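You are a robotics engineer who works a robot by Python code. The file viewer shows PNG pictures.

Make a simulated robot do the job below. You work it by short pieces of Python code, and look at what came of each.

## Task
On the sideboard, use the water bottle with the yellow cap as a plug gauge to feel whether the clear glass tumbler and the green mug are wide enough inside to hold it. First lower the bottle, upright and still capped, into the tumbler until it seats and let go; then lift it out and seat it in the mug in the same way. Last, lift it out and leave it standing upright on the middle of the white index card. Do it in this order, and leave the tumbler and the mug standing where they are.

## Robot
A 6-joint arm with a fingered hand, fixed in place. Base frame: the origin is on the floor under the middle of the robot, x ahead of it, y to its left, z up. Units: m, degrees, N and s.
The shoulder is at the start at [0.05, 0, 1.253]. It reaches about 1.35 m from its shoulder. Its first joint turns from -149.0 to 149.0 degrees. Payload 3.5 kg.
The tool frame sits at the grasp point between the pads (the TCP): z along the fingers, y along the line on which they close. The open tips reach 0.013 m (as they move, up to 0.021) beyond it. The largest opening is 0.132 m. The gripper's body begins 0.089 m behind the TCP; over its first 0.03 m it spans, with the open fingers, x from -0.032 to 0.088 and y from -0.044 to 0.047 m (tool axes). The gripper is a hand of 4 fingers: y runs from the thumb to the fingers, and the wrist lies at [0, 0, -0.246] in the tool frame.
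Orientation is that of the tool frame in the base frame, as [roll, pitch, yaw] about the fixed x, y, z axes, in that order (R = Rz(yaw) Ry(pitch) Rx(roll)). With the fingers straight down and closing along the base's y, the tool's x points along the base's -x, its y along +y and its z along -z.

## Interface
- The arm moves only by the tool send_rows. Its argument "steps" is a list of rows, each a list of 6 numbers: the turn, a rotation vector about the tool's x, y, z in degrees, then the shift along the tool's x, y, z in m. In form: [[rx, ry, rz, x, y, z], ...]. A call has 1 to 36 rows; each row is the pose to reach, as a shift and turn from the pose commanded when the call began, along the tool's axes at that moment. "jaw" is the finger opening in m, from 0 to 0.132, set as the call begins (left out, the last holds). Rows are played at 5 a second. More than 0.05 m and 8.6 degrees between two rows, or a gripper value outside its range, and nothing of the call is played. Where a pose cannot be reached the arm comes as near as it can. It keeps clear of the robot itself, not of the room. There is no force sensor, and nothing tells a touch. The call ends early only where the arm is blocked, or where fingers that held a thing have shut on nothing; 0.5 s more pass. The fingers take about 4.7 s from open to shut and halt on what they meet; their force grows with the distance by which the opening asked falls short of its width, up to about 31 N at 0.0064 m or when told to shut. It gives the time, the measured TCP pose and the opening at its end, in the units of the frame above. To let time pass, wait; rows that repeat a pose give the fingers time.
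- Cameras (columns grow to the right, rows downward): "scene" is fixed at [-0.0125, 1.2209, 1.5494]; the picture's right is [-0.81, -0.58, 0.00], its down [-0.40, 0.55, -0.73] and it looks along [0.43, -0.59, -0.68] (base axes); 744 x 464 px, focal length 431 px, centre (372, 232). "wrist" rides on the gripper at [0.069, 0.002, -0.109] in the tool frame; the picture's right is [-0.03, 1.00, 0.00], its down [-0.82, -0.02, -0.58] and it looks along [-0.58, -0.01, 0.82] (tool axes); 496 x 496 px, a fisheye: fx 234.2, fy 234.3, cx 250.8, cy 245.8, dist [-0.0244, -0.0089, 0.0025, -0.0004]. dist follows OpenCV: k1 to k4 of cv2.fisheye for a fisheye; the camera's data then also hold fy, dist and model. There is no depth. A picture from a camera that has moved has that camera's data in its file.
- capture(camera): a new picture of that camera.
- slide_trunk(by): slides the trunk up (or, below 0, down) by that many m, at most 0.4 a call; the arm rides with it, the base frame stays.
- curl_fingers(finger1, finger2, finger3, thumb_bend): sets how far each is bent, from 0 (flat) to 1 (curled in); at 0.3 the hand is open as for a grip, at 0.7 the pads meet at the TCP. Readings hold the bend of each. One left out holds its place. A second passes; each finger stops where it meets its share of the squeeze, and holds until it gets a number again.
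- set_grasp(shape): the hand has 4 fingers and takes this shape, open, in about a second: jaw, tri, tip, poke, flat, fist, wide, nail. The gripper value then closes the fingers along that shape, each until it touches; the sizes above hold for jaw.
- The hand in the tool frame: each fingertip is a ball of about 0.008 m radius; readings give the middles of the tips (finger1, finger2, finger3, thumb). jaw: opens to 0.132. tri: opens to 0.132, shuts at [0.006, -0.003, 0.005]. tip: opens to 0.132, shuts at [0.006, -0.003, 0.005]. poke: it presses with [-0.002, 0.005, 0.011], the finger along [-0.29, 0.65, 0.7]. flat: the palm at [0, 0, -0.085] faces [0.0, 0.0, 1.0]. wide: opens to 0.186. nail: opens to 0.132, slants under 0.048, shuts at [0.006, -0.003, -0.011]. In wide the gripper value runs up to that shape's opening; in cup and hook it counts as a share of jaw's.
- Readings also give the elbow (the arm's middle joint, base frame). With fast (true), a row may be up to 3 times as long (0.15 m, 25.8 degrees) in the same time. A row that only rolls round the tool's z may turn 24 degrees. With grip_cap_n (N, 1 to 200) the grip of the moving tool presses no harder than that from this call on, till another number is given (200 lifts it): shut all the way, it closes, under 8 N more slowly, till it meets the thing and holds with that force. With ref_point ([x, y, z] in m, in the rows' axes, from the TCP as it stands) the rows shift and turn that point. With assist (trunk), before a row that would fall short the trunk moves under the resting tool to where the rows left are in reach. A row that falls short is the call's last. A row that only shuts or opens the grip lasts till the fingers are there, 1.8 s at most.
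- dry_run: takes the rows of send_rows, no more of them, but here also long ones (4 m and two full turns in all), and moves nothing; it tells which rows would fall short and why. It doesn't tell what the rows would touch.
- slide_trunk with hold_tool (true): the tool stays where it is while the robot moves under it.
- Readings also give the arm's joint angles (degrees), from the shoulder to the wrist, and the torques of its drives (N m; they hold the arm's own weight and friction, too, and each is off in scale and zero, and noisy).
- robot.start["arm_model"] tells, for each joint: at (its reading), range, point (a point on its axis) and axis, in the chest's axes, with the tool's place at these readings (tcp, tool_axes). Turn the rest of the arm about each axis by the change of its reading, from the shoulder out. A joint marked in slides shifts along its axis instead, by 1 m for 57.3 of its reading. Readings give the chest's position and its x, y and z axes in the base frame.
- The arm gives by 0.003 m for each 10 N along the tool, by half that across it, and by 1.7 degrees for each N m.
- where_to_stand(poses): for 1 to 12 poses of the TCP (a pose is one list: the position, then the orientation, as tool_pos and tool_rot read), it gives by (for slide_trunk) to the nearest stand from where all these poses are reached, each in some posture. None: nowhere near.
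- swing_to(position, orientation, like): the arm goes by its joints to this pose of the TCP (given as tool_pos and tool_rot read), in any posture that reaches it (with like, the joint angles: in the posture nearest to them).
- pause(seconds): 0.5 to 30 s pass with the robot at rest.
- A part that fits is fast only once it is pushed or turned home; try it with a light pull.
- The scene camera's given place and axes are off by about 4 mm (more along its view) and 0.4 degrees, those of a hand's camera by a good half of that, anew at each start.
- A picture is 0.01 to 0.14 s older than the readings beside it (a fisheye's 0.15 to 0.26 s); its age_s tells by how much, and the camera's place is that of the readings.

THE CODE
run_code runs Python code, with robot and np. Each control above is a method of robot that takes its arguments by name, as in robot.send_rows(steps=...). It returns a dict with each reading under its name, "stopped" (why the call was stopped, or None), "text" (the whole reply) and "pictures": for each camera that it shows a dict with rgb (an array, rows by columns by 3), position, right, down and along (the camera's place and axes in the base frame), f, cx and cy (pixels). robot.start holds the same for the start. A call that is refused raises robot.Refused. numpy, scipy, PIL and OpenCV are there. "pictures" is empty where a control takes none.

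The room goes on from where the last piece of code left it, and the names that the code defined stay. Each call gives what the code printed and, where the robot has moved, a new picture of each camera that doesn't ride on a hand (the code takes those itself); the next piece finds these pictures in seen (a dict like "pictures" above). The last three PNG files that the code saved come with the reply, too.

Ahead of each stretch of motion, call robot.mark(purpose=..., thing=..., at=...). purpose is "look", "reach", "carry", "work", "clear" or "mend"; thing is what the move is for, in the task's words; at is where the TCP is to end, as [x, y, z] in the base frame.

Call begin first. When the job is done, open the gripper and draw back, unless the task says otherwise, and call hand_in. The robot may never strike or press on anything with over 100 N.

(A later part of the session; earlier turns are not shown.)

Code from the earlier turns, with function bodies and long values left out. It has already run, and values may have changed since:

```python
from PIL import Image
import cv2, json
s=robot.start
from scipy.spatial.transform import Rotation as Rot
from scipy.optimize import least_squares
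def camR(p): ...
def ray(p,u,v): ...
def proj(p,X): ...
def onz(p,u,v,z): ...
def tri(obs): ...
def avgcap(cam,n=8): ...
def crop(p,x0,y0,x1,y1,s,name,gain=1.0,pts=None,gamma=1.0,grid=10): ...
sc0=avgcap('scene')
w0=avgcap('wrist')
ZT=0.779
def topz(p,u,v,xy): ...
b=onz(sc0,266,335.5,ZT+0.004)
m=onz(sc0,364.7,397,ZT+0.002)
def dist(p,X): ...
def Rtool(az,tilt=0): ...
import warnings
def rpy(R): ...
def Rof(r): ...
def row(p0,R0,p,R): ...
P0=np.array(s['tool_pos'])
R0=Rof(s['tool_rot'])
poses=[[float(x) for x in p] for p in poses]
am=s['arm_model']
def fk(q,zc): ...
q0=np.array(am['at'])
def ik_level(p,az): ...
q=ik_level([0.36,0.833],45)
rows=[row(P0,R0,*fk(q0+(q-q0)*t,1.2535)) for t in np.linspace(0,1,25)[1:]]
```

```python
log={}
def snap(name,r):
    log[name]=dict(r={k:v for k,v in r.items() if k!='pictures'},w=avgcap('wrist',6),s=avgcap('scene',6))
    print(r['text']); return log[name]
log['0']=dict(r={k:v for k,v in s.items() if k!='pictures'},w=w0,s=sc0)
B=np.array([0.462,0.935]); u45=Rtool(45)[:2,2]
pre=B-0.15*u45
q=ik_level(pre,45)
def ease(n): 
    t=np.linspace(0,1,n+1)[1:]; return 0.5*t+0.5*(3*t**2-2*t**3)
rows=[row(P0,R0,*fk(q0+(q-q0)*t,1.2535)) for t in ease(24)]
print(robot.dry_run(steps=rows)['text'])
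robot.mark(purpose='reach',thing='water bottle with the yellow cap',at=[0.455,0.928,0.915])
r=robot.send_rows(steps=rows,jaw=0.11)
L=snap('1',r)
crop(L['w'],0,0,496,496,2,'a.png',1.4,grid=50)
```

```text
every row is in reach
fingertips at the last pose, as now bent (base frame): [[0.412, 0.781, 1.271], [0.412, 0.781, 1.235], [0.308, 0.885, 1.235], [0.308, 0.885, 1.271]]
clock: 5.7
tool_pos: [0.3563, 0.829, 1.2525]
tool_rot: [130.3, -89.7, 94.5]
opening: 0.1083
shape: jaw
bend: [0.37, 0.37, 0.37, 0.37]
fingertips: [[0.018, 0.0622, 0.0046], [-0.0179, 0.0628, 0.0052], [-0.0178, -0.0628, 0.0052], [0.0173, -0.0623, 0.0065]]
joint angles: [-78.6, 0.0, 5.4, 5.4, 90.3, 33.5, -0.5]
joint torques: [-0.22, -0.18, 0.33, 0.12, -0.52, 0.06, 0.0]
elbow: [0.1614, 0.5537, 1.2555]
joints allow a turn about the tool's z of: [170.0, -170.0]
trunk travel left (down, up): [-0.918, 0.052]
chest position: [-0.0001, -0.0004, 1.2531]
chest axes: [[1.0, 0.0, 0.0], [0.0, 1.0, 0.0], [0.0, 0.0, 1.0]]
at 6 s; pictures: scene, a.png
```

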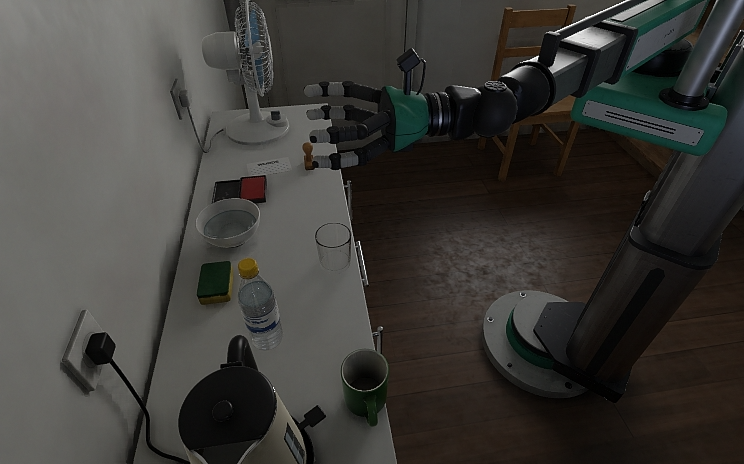

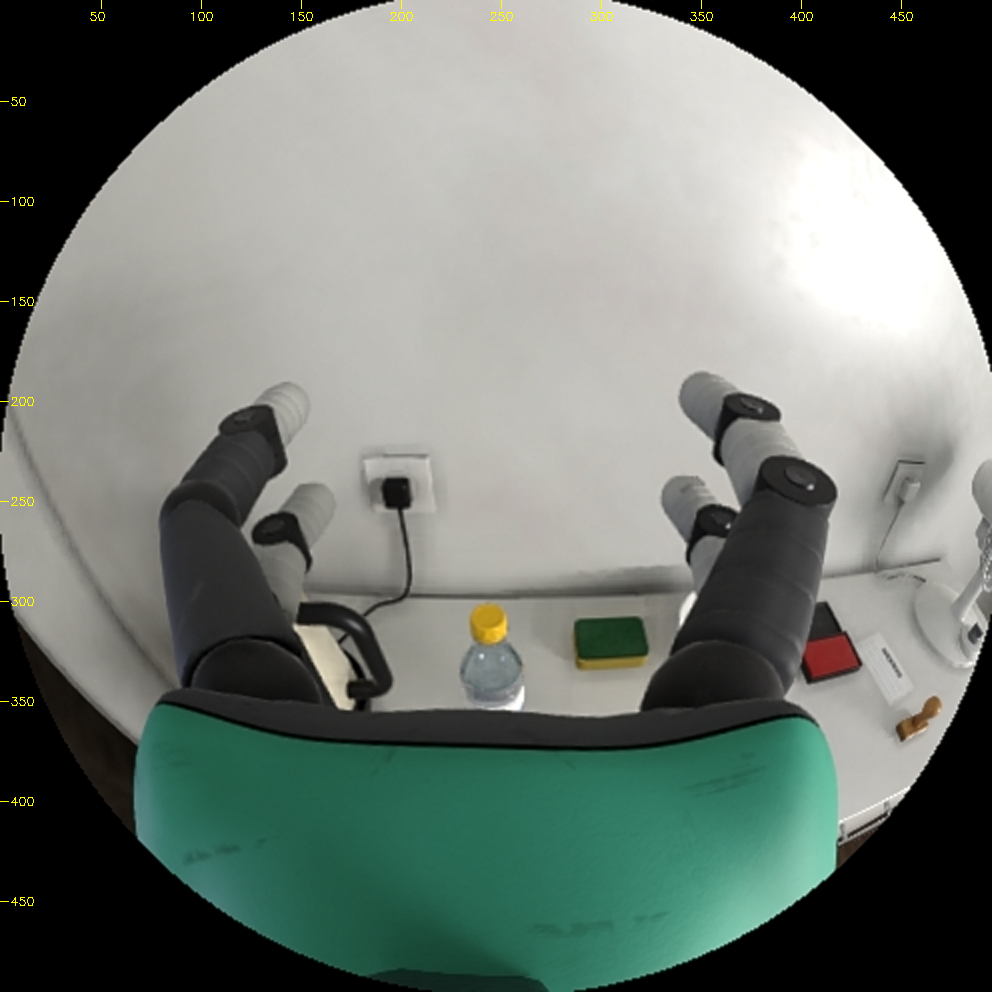

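```python
w1=log['1']['w']
print(tri([(sc0,246.6,263.6),(w1,243,308)]))
def circ(c,r,z,n=120): 
    a=np.linspace(0,2*np.pi,n,endpoint=False); return np.stack([c[0]+r*np.cos(a),c[1]+r*np.sin(a),np.full(n,z)],1)
def rect(p,c,z0,z1,hw=0.06,res=0.00025,gain=1.6):
    # resample on the vertical plane through c facing the camera
    d=np.array(c[:2])-p['position'][:2]; d/=np.linalg.norm(d); e=np.array([d[1],-d[0]])
    xs=np.arange(-hw,hw,res); zs=np.arange(z1,z0,-res); X,Z=np.meshgrid(xs,zs)
    P=np.stack([c[0]+X*e[0],c[1]+X*e[1],Z],-1).reshape(-1,3)
    uv=proj(p,P).reshape(len(zs),len(xs),2).astype(np.float32)
    im=np.clip(cv2.remap(p['rgb'].astype(np.float32),uv[...,0],uv[...,1],cv2.INTER_CUBIC)*gain,0,255).astype(np.uint8)
    return im
pts=np.vstack([circ(B,0.0325,z,80) for z in (0.785,0.90,0.92,0.94)])
crop(sc0,220,245,310,360,10,'a.png',1.7,pts=proj(sc0,pts))
crop(w1,210,290,290,360,12,'b.png',1.3,pts=proj(w1,np.vstack([pts,circ(B,0.0155,1.0,50)])))
crop(log['1']['s'],290,40,530,190,5,'c.png',2.0,gamma=0.8)
```

```text
(array([0.44529424, 0.94246725, 1.0159442 ]), [array([1. , 0.8]), array([ 0.5, -1.2])])
at 6 s; pictures: a.png, b.png, c.png
```

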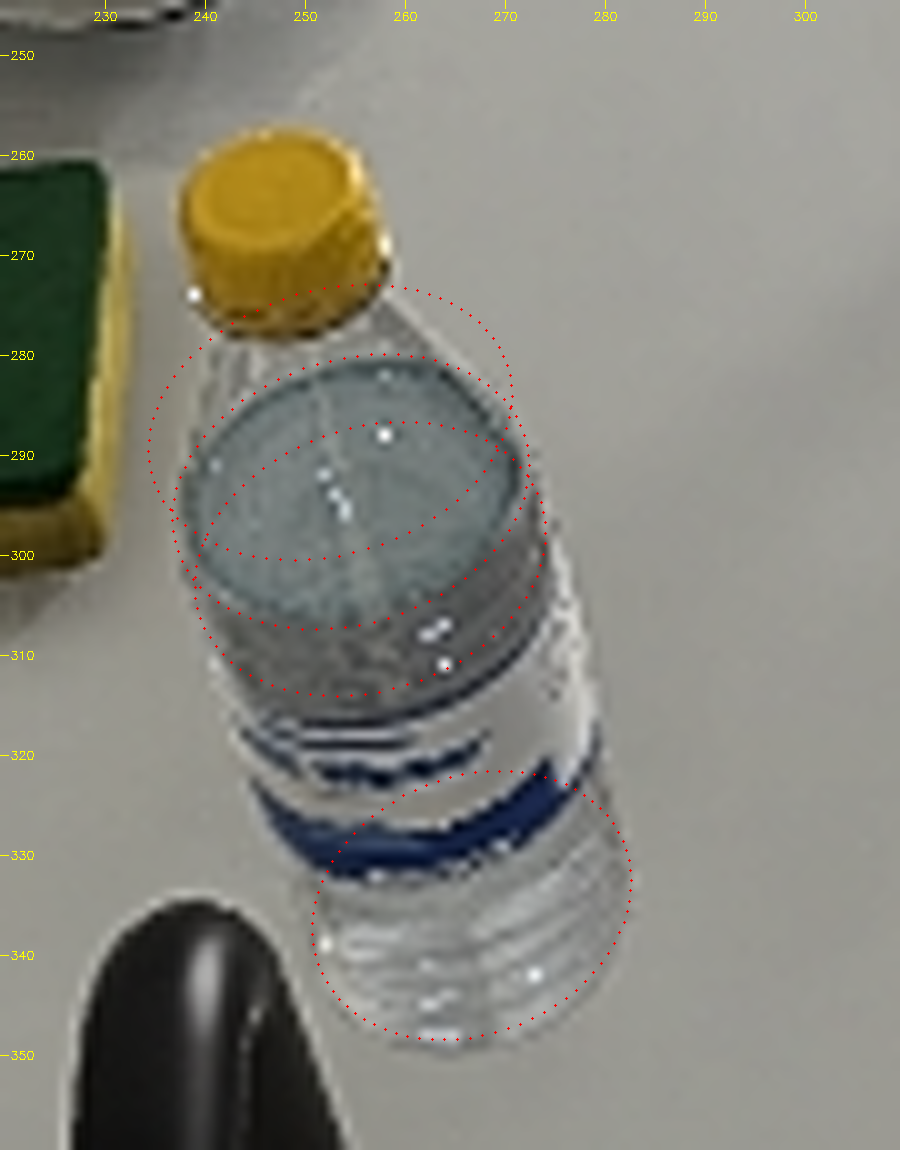

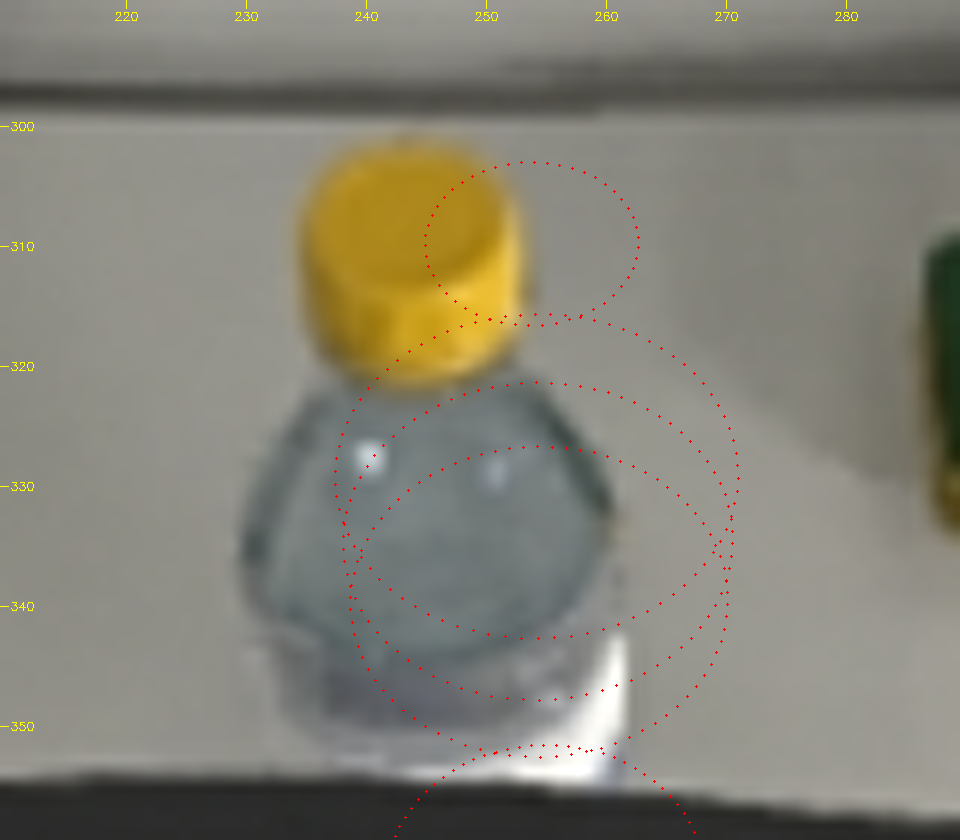

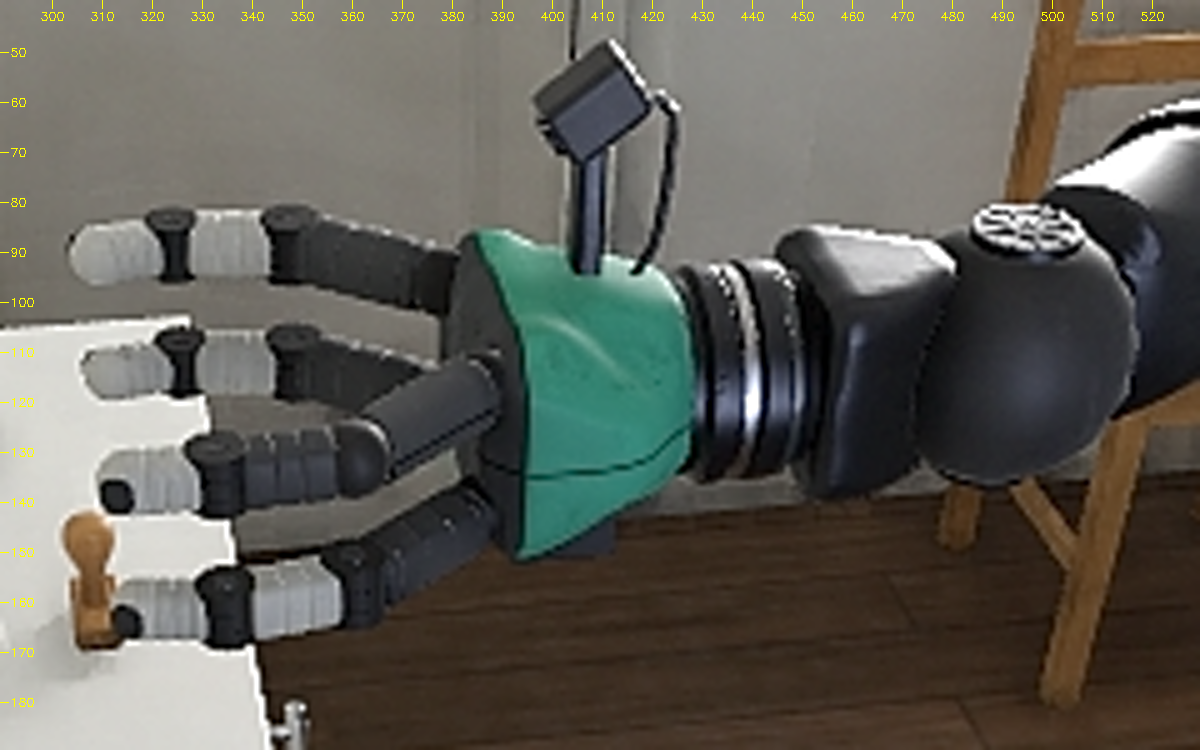

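```python
def sheet(items,name):
    ims=[crop(p,x0,y0,x1,y1,sc_,None,g,gamma=gm,pts=pts) for (p,x0,y0,x1,y1,sc_,g,gm,pts) in items]
    H=max(i.shape[0] for i in ims)
    Image.fromarray(np.hstack([np.pad(i,((0,H-i.shape[0]),(0,6),(0,0))) for i in ims])).save(name)
sheet([(sc0,55,300,125,400,8,1.7,0.9,None),(w1,175,220,225,265,10,1.2,1,None),(w0,410,340,460,400,10,1.5,1,None)],'a.png')
sheet([(sc0,190,255,240,310,12,1.7,0.8,None),(w1,280,300,330,340,14,1.4,0.8,None)],'b.png')
sheet([(sc0,205,135,325,210,7,1.7,0.9,None),(w1,395,290,480,375,9,1.4,1,None)],'c.png')
```

```text
at 6 s; pictures: a.png, b.png, c.png
```

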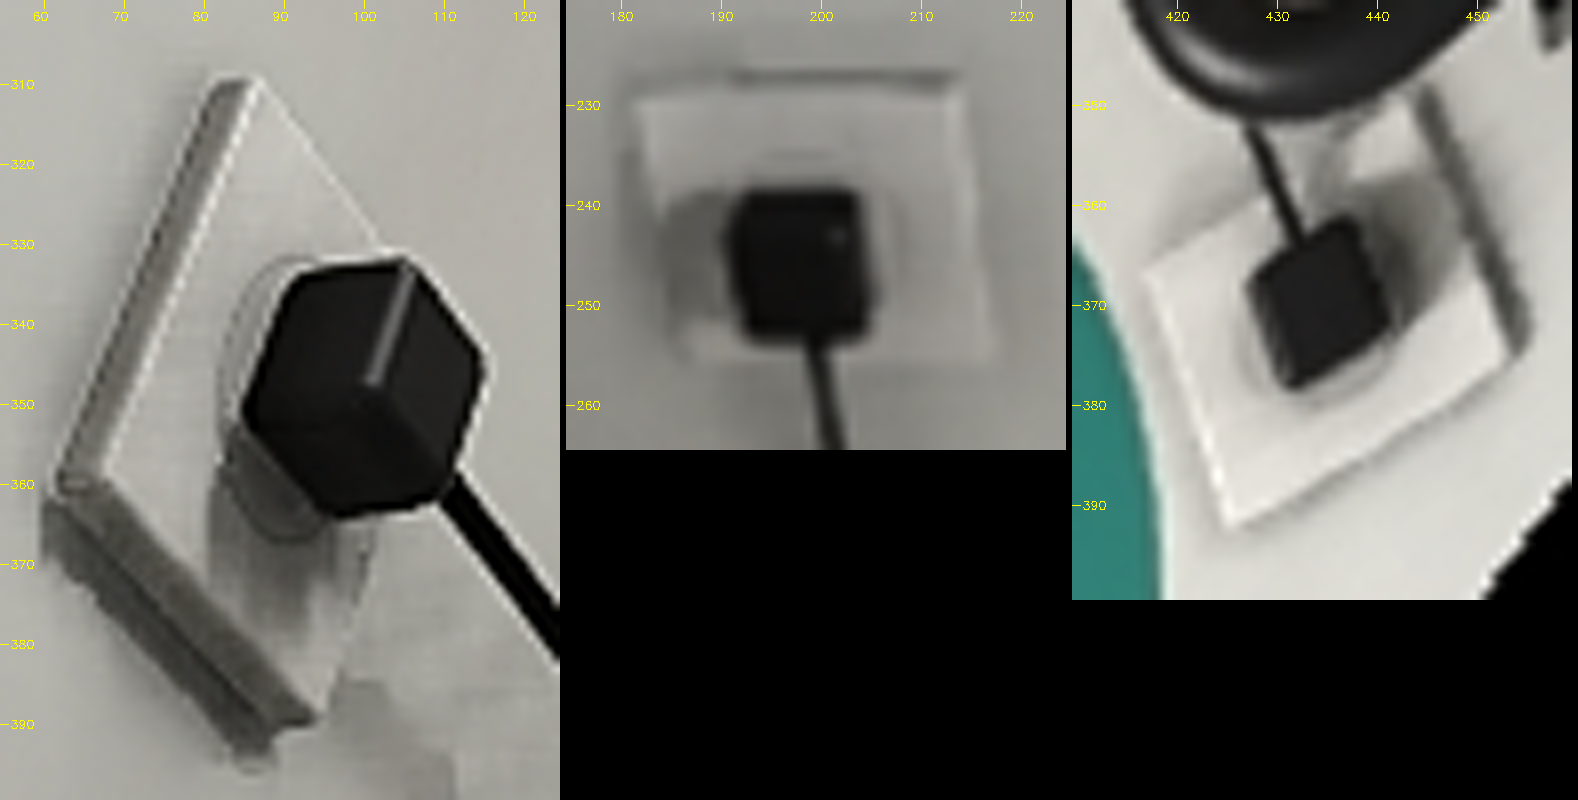

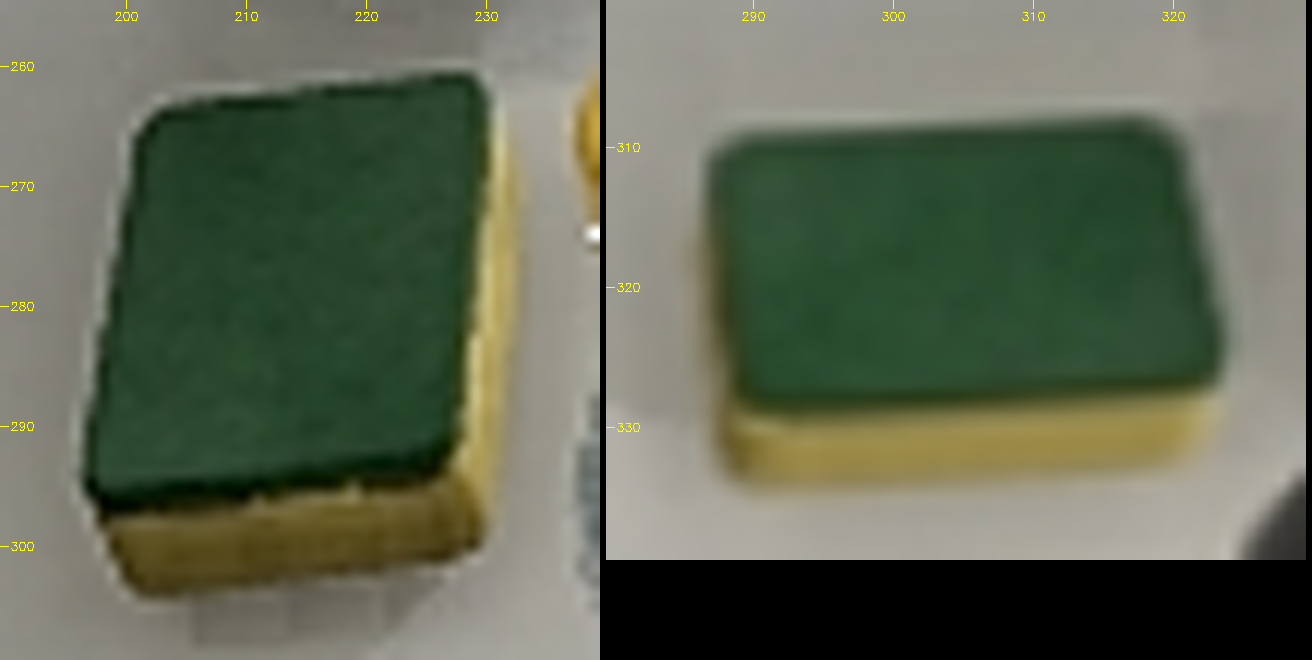

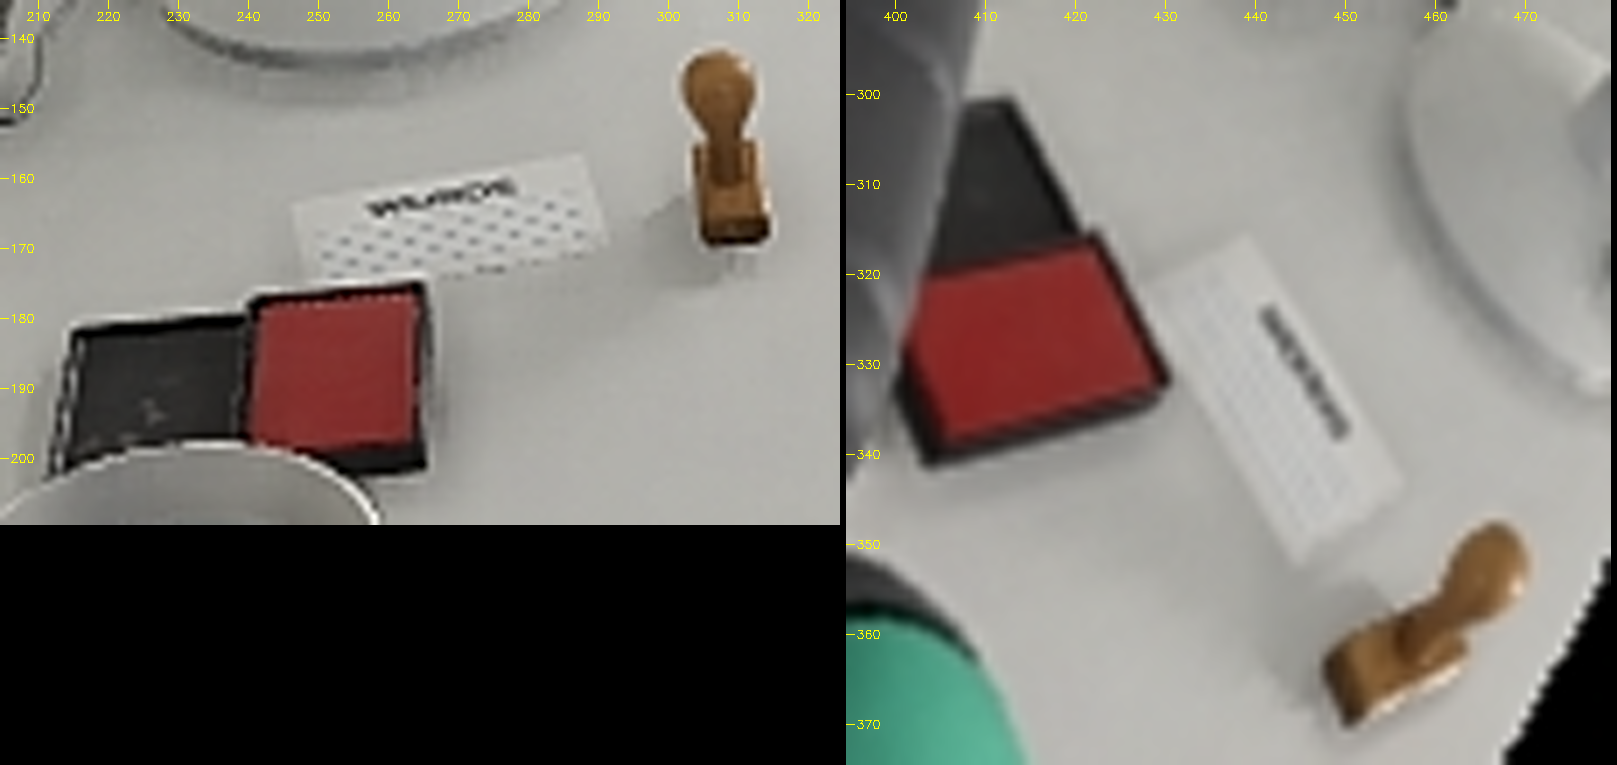

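```python
sheet([(sc0,478,285,598,405,7,1.7,0.9,None),(w0,68,68,158,168,8,1.7,0.9,None)],'a.png')
sheet([(sc0,160,70,240,160,9,1.7,0.9,None),(w1,425,220,490,300,10,1.3,1,None)],'b.png')
sheet([(sc0,470,90,580,230,7,2.2,0.7,proj(sc0,[[0.1089,0.7332,1.2535]]))],'c.png')
```

```text
at 6 s; pictures: a.png, b.png, c.png
```

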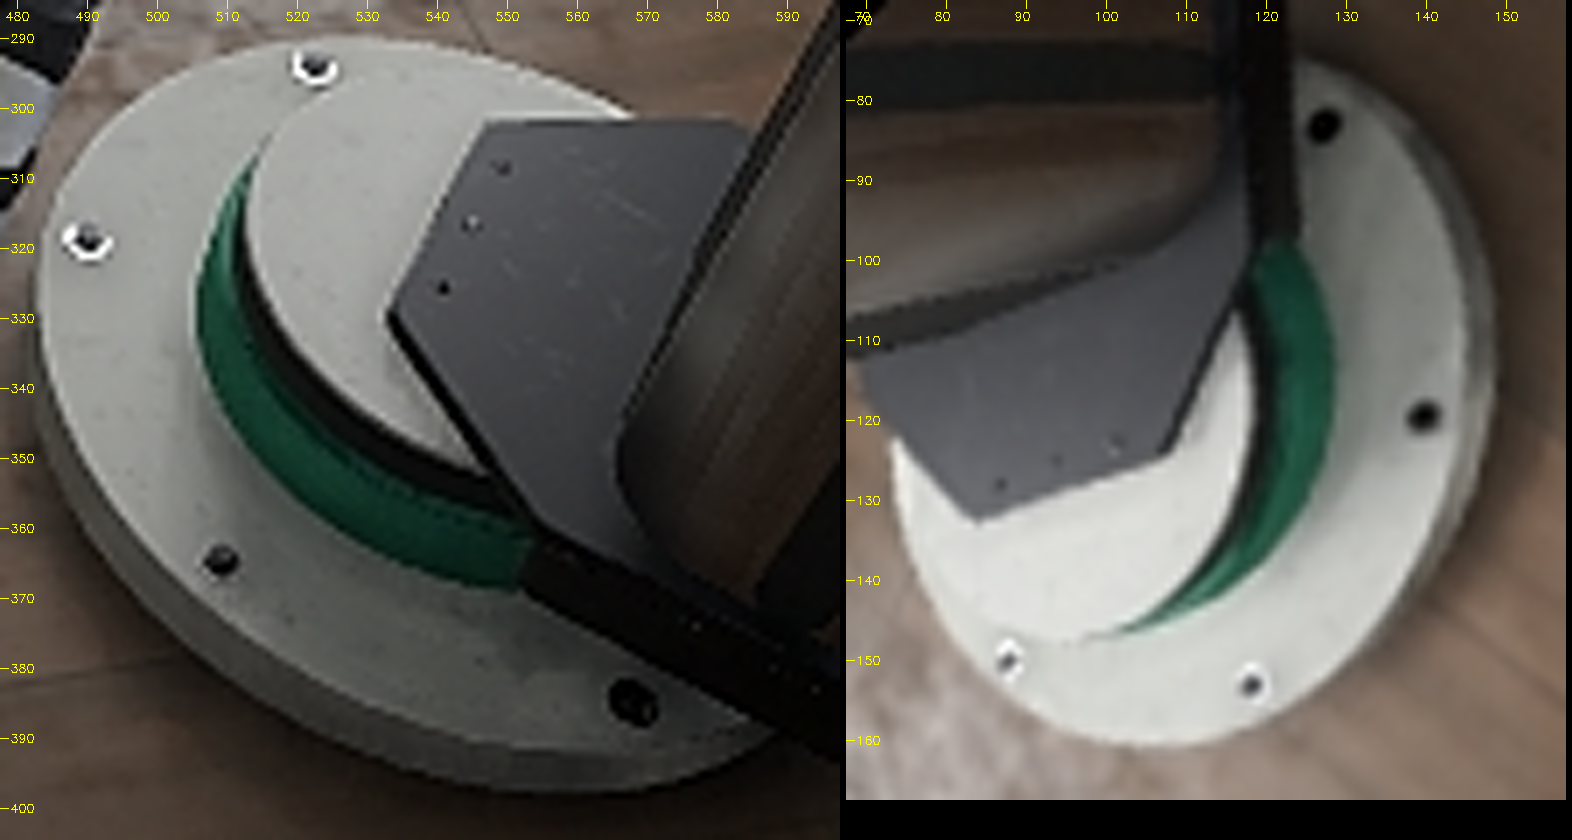

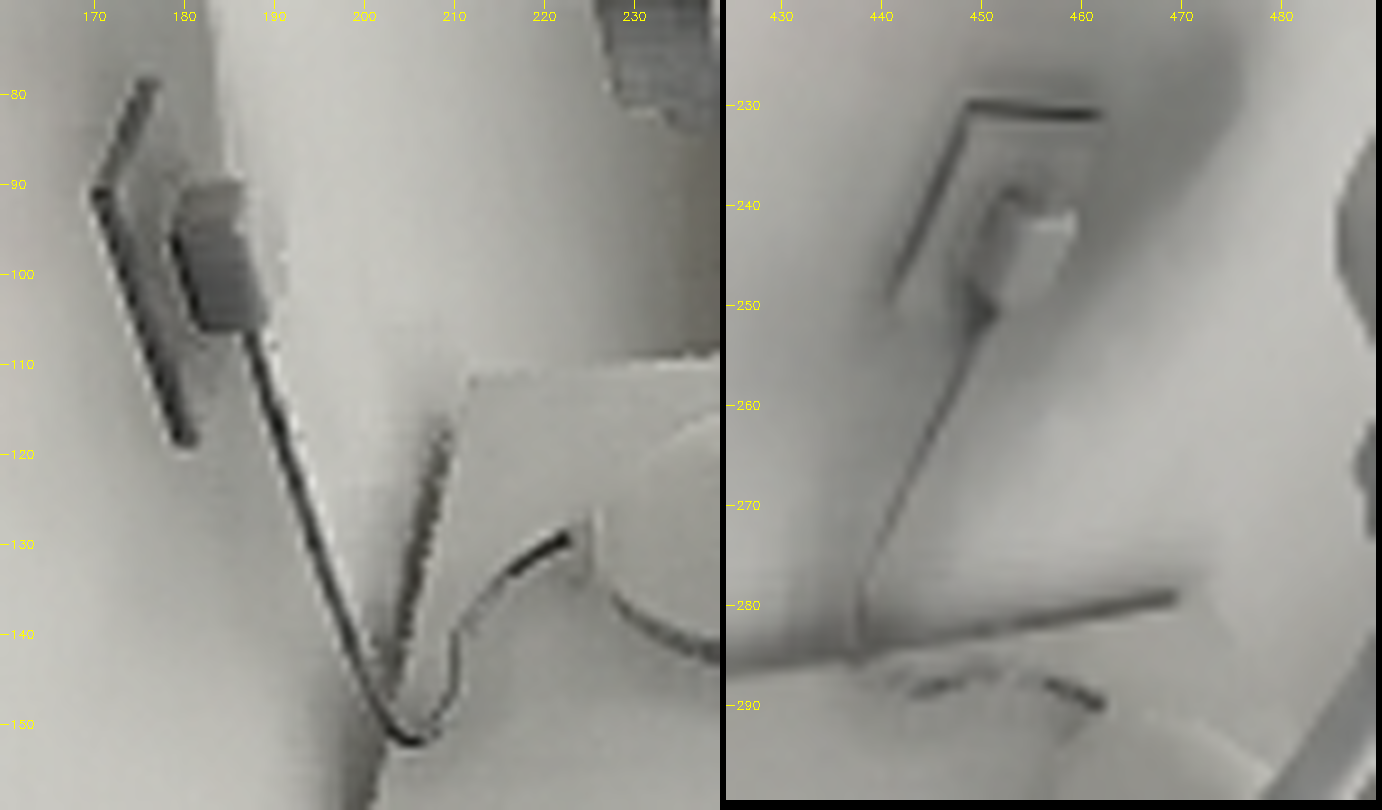

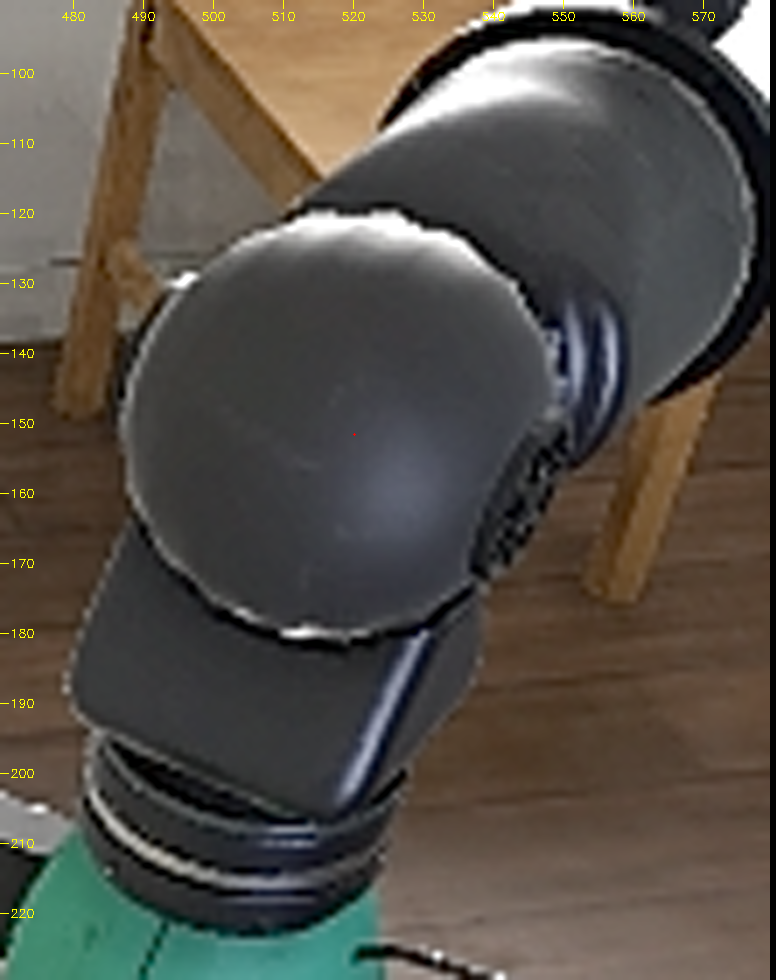

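```python
OBS={ # name: {view:(u,v)}
'sockTR':{'s':(86.5,309.5),'1':(214,228),'0':(425,392.3)},
'sockTL':{'s':(67,360),'1':(181.3,229.3),'0':(453.5,375.3)},
'sockBL':{'s':(94.3,389),'1':(186.5,256)},
'sockBR':{'1':(217.2,255.5),'0':(416.3,367)},
'spongeC':{'s':(213.7,277.3),'1':(304.5,317.7)},
'cap':{'s':(246.6,263.6),'1':(243.4,307.7)},
'c1':{'s':(246,163.5),'1':(439,315.5)},
'c2':{'s':(287.7,156.3),'1':(456.5,343.3)},
'c3':{'s':(291.7,169.8),'1':(445.2,352.3)},
'knob':{'s':(307.2,147),'1':(466.2,352.6)},
'red1':{'s':(241.8,178.3),'1':(421.3,316.8)},
'red2':{'s':(263.6,176.3),'1':(428.3,331.3)},
'red3':{'s':(263.3,197.5),'1':(405.7,338.7)},
'sock2':{'s':(170.7,91),'1':(448.8,230)},
'lead':{'s':(222.5,129.3),'1':(462,290)},
'b1':{'s':(522.5,293.8),'0':(87.8,150)},
'b2':{'s':(490.1,318.6),'0':(118.2,153.1)},
'b3':{'s':(509.2,364.6),'0':(139.7,119.4)},
'b4':{'s':(568,385),'0':(127.2,83.2)},
'pl1':{'s':(546.7,302),'0':(83.8,132.7)},
'pl2':{'s':(533.3,329),'0':(107.7,124.2)},
'h1':{'s':(357.6,241.5),'0':(176.8,294.7)},
'h2':{'s':(366.3,284.5),'0':(208.7,265.2)},
'trim':{'s':(332.7,234.7),'0':(237.9,349.8)},
}
# known points seen by the scene camera: (view, tool point, uv, sigma)
KN=[('0',[0,0,-0.2463],(518.0,150.5),0.7),('1',[0,0,-0.2463],(494.5,115),1.5)]
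def adj(p,d):
    q=dict(p);R=camR(p);U,_,Vt=np.linalg.svd(R);R=U@Vt
    q['position']=p['position']+R@d[:3];R=R@Rot.from_rotvec(d[3:6]).as_matrix()
    q['right'],q['down'],q['along']=R.T; return q
def toolpose(v): r=log[v]['r']; return np.array(r['tool_pos']),Rof(r['tool_rot'])
def BA(verbose=True,extra=None,x_extra=(),sp=0.0005,sr=0.08):
    views=sorted(log.keys()); names=list(OBS)
    def cams(x):
        C={'s':adj(sc0,x[:6])}
        for i,v in enumerate(views): C[v]=adj(log[v]['w'],x[6:12]+x[12+6*i:18+6*i])
        return C
    n0=12+6*len(views); C=cams(np.zeros(n0))
    X0=[tri([(C[v],*uv) for v,uv in OBS[n].items()])[0] for n in names]
    sig=np.r_[[.003,.003,.006],np.radians([.3]*3),[.002,.002,.003],np.radians([.2]*3),np.tile(np.r_[[sp]*3,np.radians([sr]*3)],len(views))]
    n1=n0+3*len(names)
    def res(x):
        C=cams(x);X=x[n0:n1].reshape(-1,3);o=[x[:n0]/sig]
        for n,P in zip(names,X):
            for v,uv in OBS[n].items(): o.append((proj(C[v],P)[0]-uv)/0.4)
        for v,t,uv,sg in KN:
            p,R=toolpose(v);o.append((proj(C['s'],p+R@np.array(t))[0]-uv)/sg)
        D=dict(zip(names,X))
        o.append(np.array([D['c1'][2]-D['c2'][2],D['c1'][2]-D['c3'][2]])/0.0005)
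        if extra: o.append(extra(C,D,x[n1:]))
        return np.concatenate(o)
    sol=least_squares(res,np.r_[np.zeros(n0),np.ravel(X0),x_extra],loss='soft_l1',f_scale=2,x_scale=0.001)
    x=sol.x;C=cams(x);D=dict(zip(names,x[n0:n1].reshape(-1,3)))
    sd=np.sqrt(np.diag(np.linalg.pinv(sol.jac.T@sol.jac)))
    if verbose:
        for i,v in enumerate(['s','mount']+views): print(v,(x[6*i:6*i+3]*1000).round(1),np.degrees(x[6*i+3:6*i+6]).round(2))
        for i,n in enumerate(names): print(n,D[n].round(4),(sd[n0+3*i:n0+3*i+3]*1000).round(1),{v:(proj(C[v],D[n])[0]-uv).round(1).tolist() for v,uv in OBS[n].items()})
        for v,t,uv,sg in KN:
            p,R=toolpose(v);print(v,(proj(C['s'],p+R@np.array(t))[0]-uv).round(1))
    return C,D,x[n1:],sd[n1:],x
C,D,_,_,xs=BA()
```

```text
s [ 0.2 -1.3 -3.4] [-0.36  0.15 -0.11]
mount [ 2.3  1.  -0.2] [-0.02 -0.1  -0.25]
0 [-0.   0.1 -0.2] [-0.01 -0.01  0.03]
1 [ 0.2 -0.   0.2] [ 0.01 -0.   -0.06]
sockTR [0.5512 1.1547 1.0324] [3.9 3.7 2.6] {'s': [-0.1, -0.1], '1': [0.0, 0.5], '0': [0.2, 0.1]}
sockTL [0.4915 1.2137 1.0327] [3.5 4.2 2.7] {'s': [-0.1, -0.1], '1': [-0.3, 0.1], '0': [-0.3, -0.1]}
sockBL [0.4911 1.2131 0.9508] [3.6 4.2 3.5] {'s': [0.1, 0.1], '1': [0.1, -0.2]}
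sockBR [0.5501 1.1533 0.9513] [4.3 4.4 3.4] {'1': [0.2, 0.1], '0': [0.3, 0.0]}
spongeC [0.6351 0.9164 0.8225] [4.7 2.2 4.5] {'s': [0.1, 0.1], '1': [0.1, -0.2]}
cap [0.4478 0.9422 1.0101] [2.8 2.1 2.6] {'s': [0.1, 0.0], '1': [0.0, -0.1]}
c1 [0.9642 0.5339 0.7813] [10.5  4.2  7.5] {'s': [-0.1, 0.0], '1': [0.1, 0.1]}
c2 [0.8859 0.4291 0.7813] [9.6 5.3 7.5] {'s': [-0.1, 0.3], '1': [0.3, 0.1]}
c3 [0.8248 0.473  0.7812] [8.8 4.8 7.5] {'s': [0.4, -0.2], '1': [-0.3, -0.4]}
knob [0.8047 0.4175 0.8412] [10.4  7.3  8.6] {'s': [-0.0, -0.1], '1': [-0.0, 0.1]}
red1 [0.894  0.6086 0.7981] [9.2 3.2 6.9] {'s': [0.1, 0.2], '1': [0.1, -0.3]}
red2 [0.8445 0.5683 0.8032] [8.7 3.7 6.9] {'s': [0.1, 0.1], '1': [0.0, -0.1]}
red3 [0.7788 0.6336 0.7964] [7.3 2.7 6.3] {'s': [0.3, 0.3], '1': [0.1, -0.4]}
sock2 [1.0736 0.6379 1.0298] [10.4  3.1  4. ] {'s': [-0.0, -0.3], '1': [-0.3, 0.3]}
lead [1.1874 0.4385 0.7825] [16.1  7.1  9.5] {'s': [-0.1, -0.2], '1': [-0.2, 0.2]}
b1 [ 0.1519 -0.2189 -0.0349] [ 8.  59.6 68.9] {'s': [-0.0, -0.0], '0': [-0.0, -0.1]}
b2 [ 0.2135  0.0125 -0.017 ] [ 6.2 24.3 35.2] {'s': [-0.1, -0.1], '0': [-0.0, -0.1]}
b3 [0.0563 0.1864 0.0027] [ 3.1 13.2 23.7] {'s': [0.1, 0.0], '0': [0.1, 0.1]}
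b4 [-0.1608  0.1247 -0.0137] [ 4.2 13.3 22.2] {'s': [0.0, -0.0], '0': [0.0, 0.0]}
pl1 [ 0.039  -0.1129  0.1012] [ 3.6 41.2 47.4] {'s': [-0.1, 0.0], '0': [-0.1, -0.1]}
pl2 [0.0356 0.0684 0.1247] [ 3.1 21.  29.1] {'s': [-0.1, -0.0], '0': [-0.1, -0.2]}
h1 [0.5615 0.4916 0.6381] [5.  3.2 6.3] {'s': [0.0, -0.1], '0': [0.1, -0.1]}
h2 [0.4401 0.6127 0.6392] [3.6 2.2 5.9] {'s': [0.0, 0.1], '0': [-0.0, 0.1]}
trim [0.4688 0.6998 0.878 ] [3.3 1.4 3.4] {'s': [-0.0, 0.3], '0': [-0.1, 0.2]}
0 [ 0.1 -0.1]
1 [-3.9 -4.4]
at 6 s; pictures: none, as the robot has not moved
```

```python
KN[1]=('1',[0,0,-0.2463],(491,110.5),1.5)
pts=[]
for z in (1.0,0.96,0.915):
    c=dict(C['1']);c['position']=c['position']+[0,0,z-1.2525]
    pts+= [proj(c,circ((0.469,0.70),0.04,0.878,50)),proj(c,circ((0.212,0.925),0.04,0.885,50)),proj(c,circ((0.448,0.942),0.032,0.787,50))]
crop(w1,0,0,496,496,2,'a.png',1.4,grid=50,pts=np.vstack(pts));
```

```text
at 6 s; pictures: a.png
```

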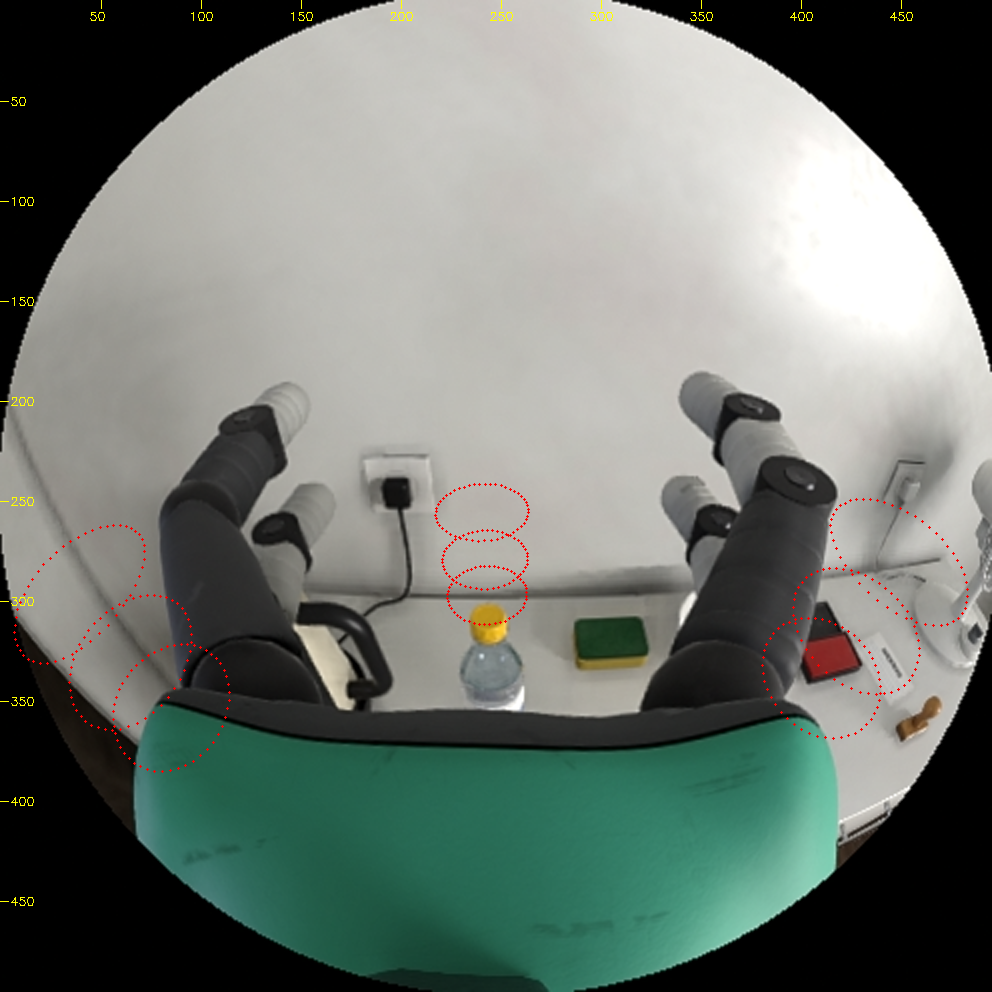

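```python
robot.mark(purpose='reach',thing='water bottle with the yellow cap',at=[0.443,0.937,0.917])
r=robot.slide_trunk(by=-0.29)
L=snap('2',r)
crop(L['w'],0,0,496,496,2,'a.png',1.4,grid=50);
```

```text
clock: 9.4
tool_pos: [0.3575, 0.8274, 0.9627]
tool_rot: [-99.8, -89.9, -35.3]
opening: 0.1083
shape: jaw
bend: [0.37, 0.37, 0.37, 0.37]
fingertips: [[0.018, 0.0622, 0.0046], [-0.0179, 0.0628, 0.0052], [-0.0178, -0.0628, 0.0052], [0.0173, -0.0623, 0.0065]]
joint angles: [-78.5, 0.0, 5.4, 5.4, 90.0, 33.5, 0.1]
joint torques: [-0.01, -0.17, 0.31, 0.09, -0.48, 0.01, 0.0]
elbow: [0.1624, 0.5561, 0.9642]
trunk travel left (down, up): [-0.628, 0.342]
chest position: [0.0, 0.0003, 0.9638]
chest axes: [[1.0, 0.0, 0.0], [0.0, 1.0, -0.0001], [0.0, 0.0001, 1.0]]
at 9 s; pictures: scene, a.png
```

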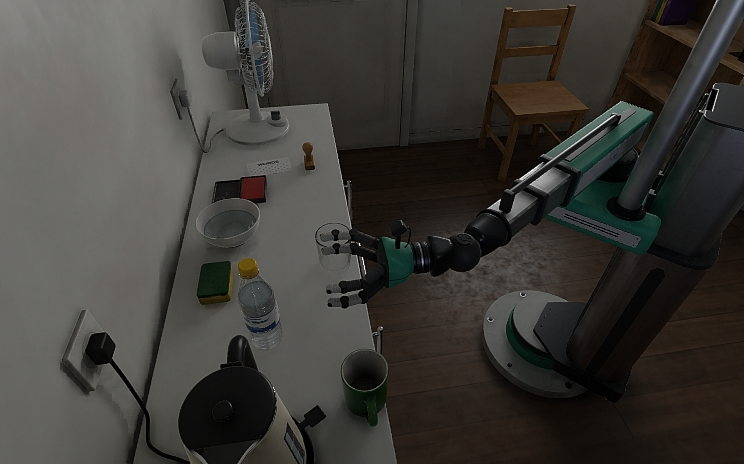

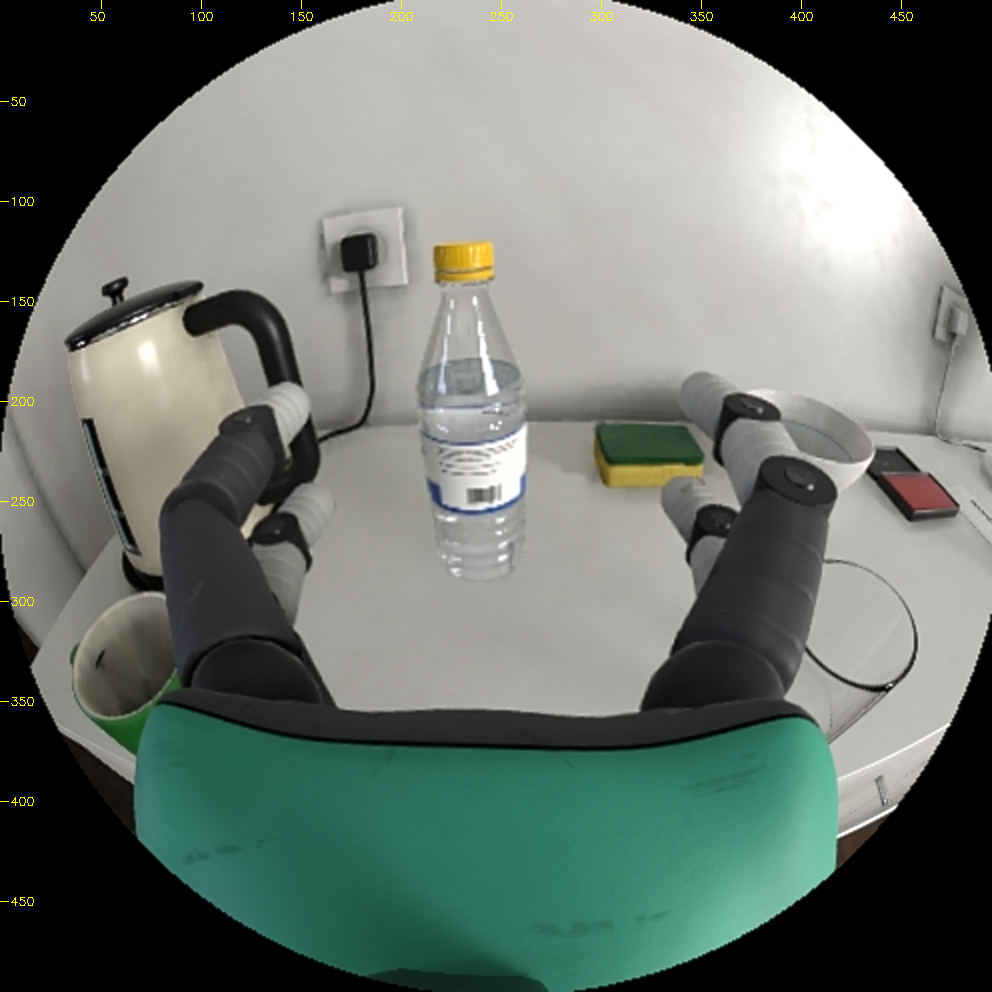

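```python
w2=log['2']['w']; c2=adj(w2,xs[6:12])
allp=proj(c2,np.array(list(D.values())))
sheet([(w2,150,95,280,300,6,1.3,1,allp),(log['2']['s'],300,205,490,320,4,2,0.8,None)],'a.png')
sheet([(w2,25,285,105,380,9,1.6,0.9,None),(w2,395,270,470,370,9,1.4,1,proj(c2,circ(D['trim'],0.039,D['trim'][2])))],'b.png')
sheet([(w2,290,200,360,250,9,1.6,0.9,allp),(w2,425,135,496,280,8,1.4,1,allp)],'c.png')
```

```text
at 9 s; pictures: a.png, b.png, c.png
```

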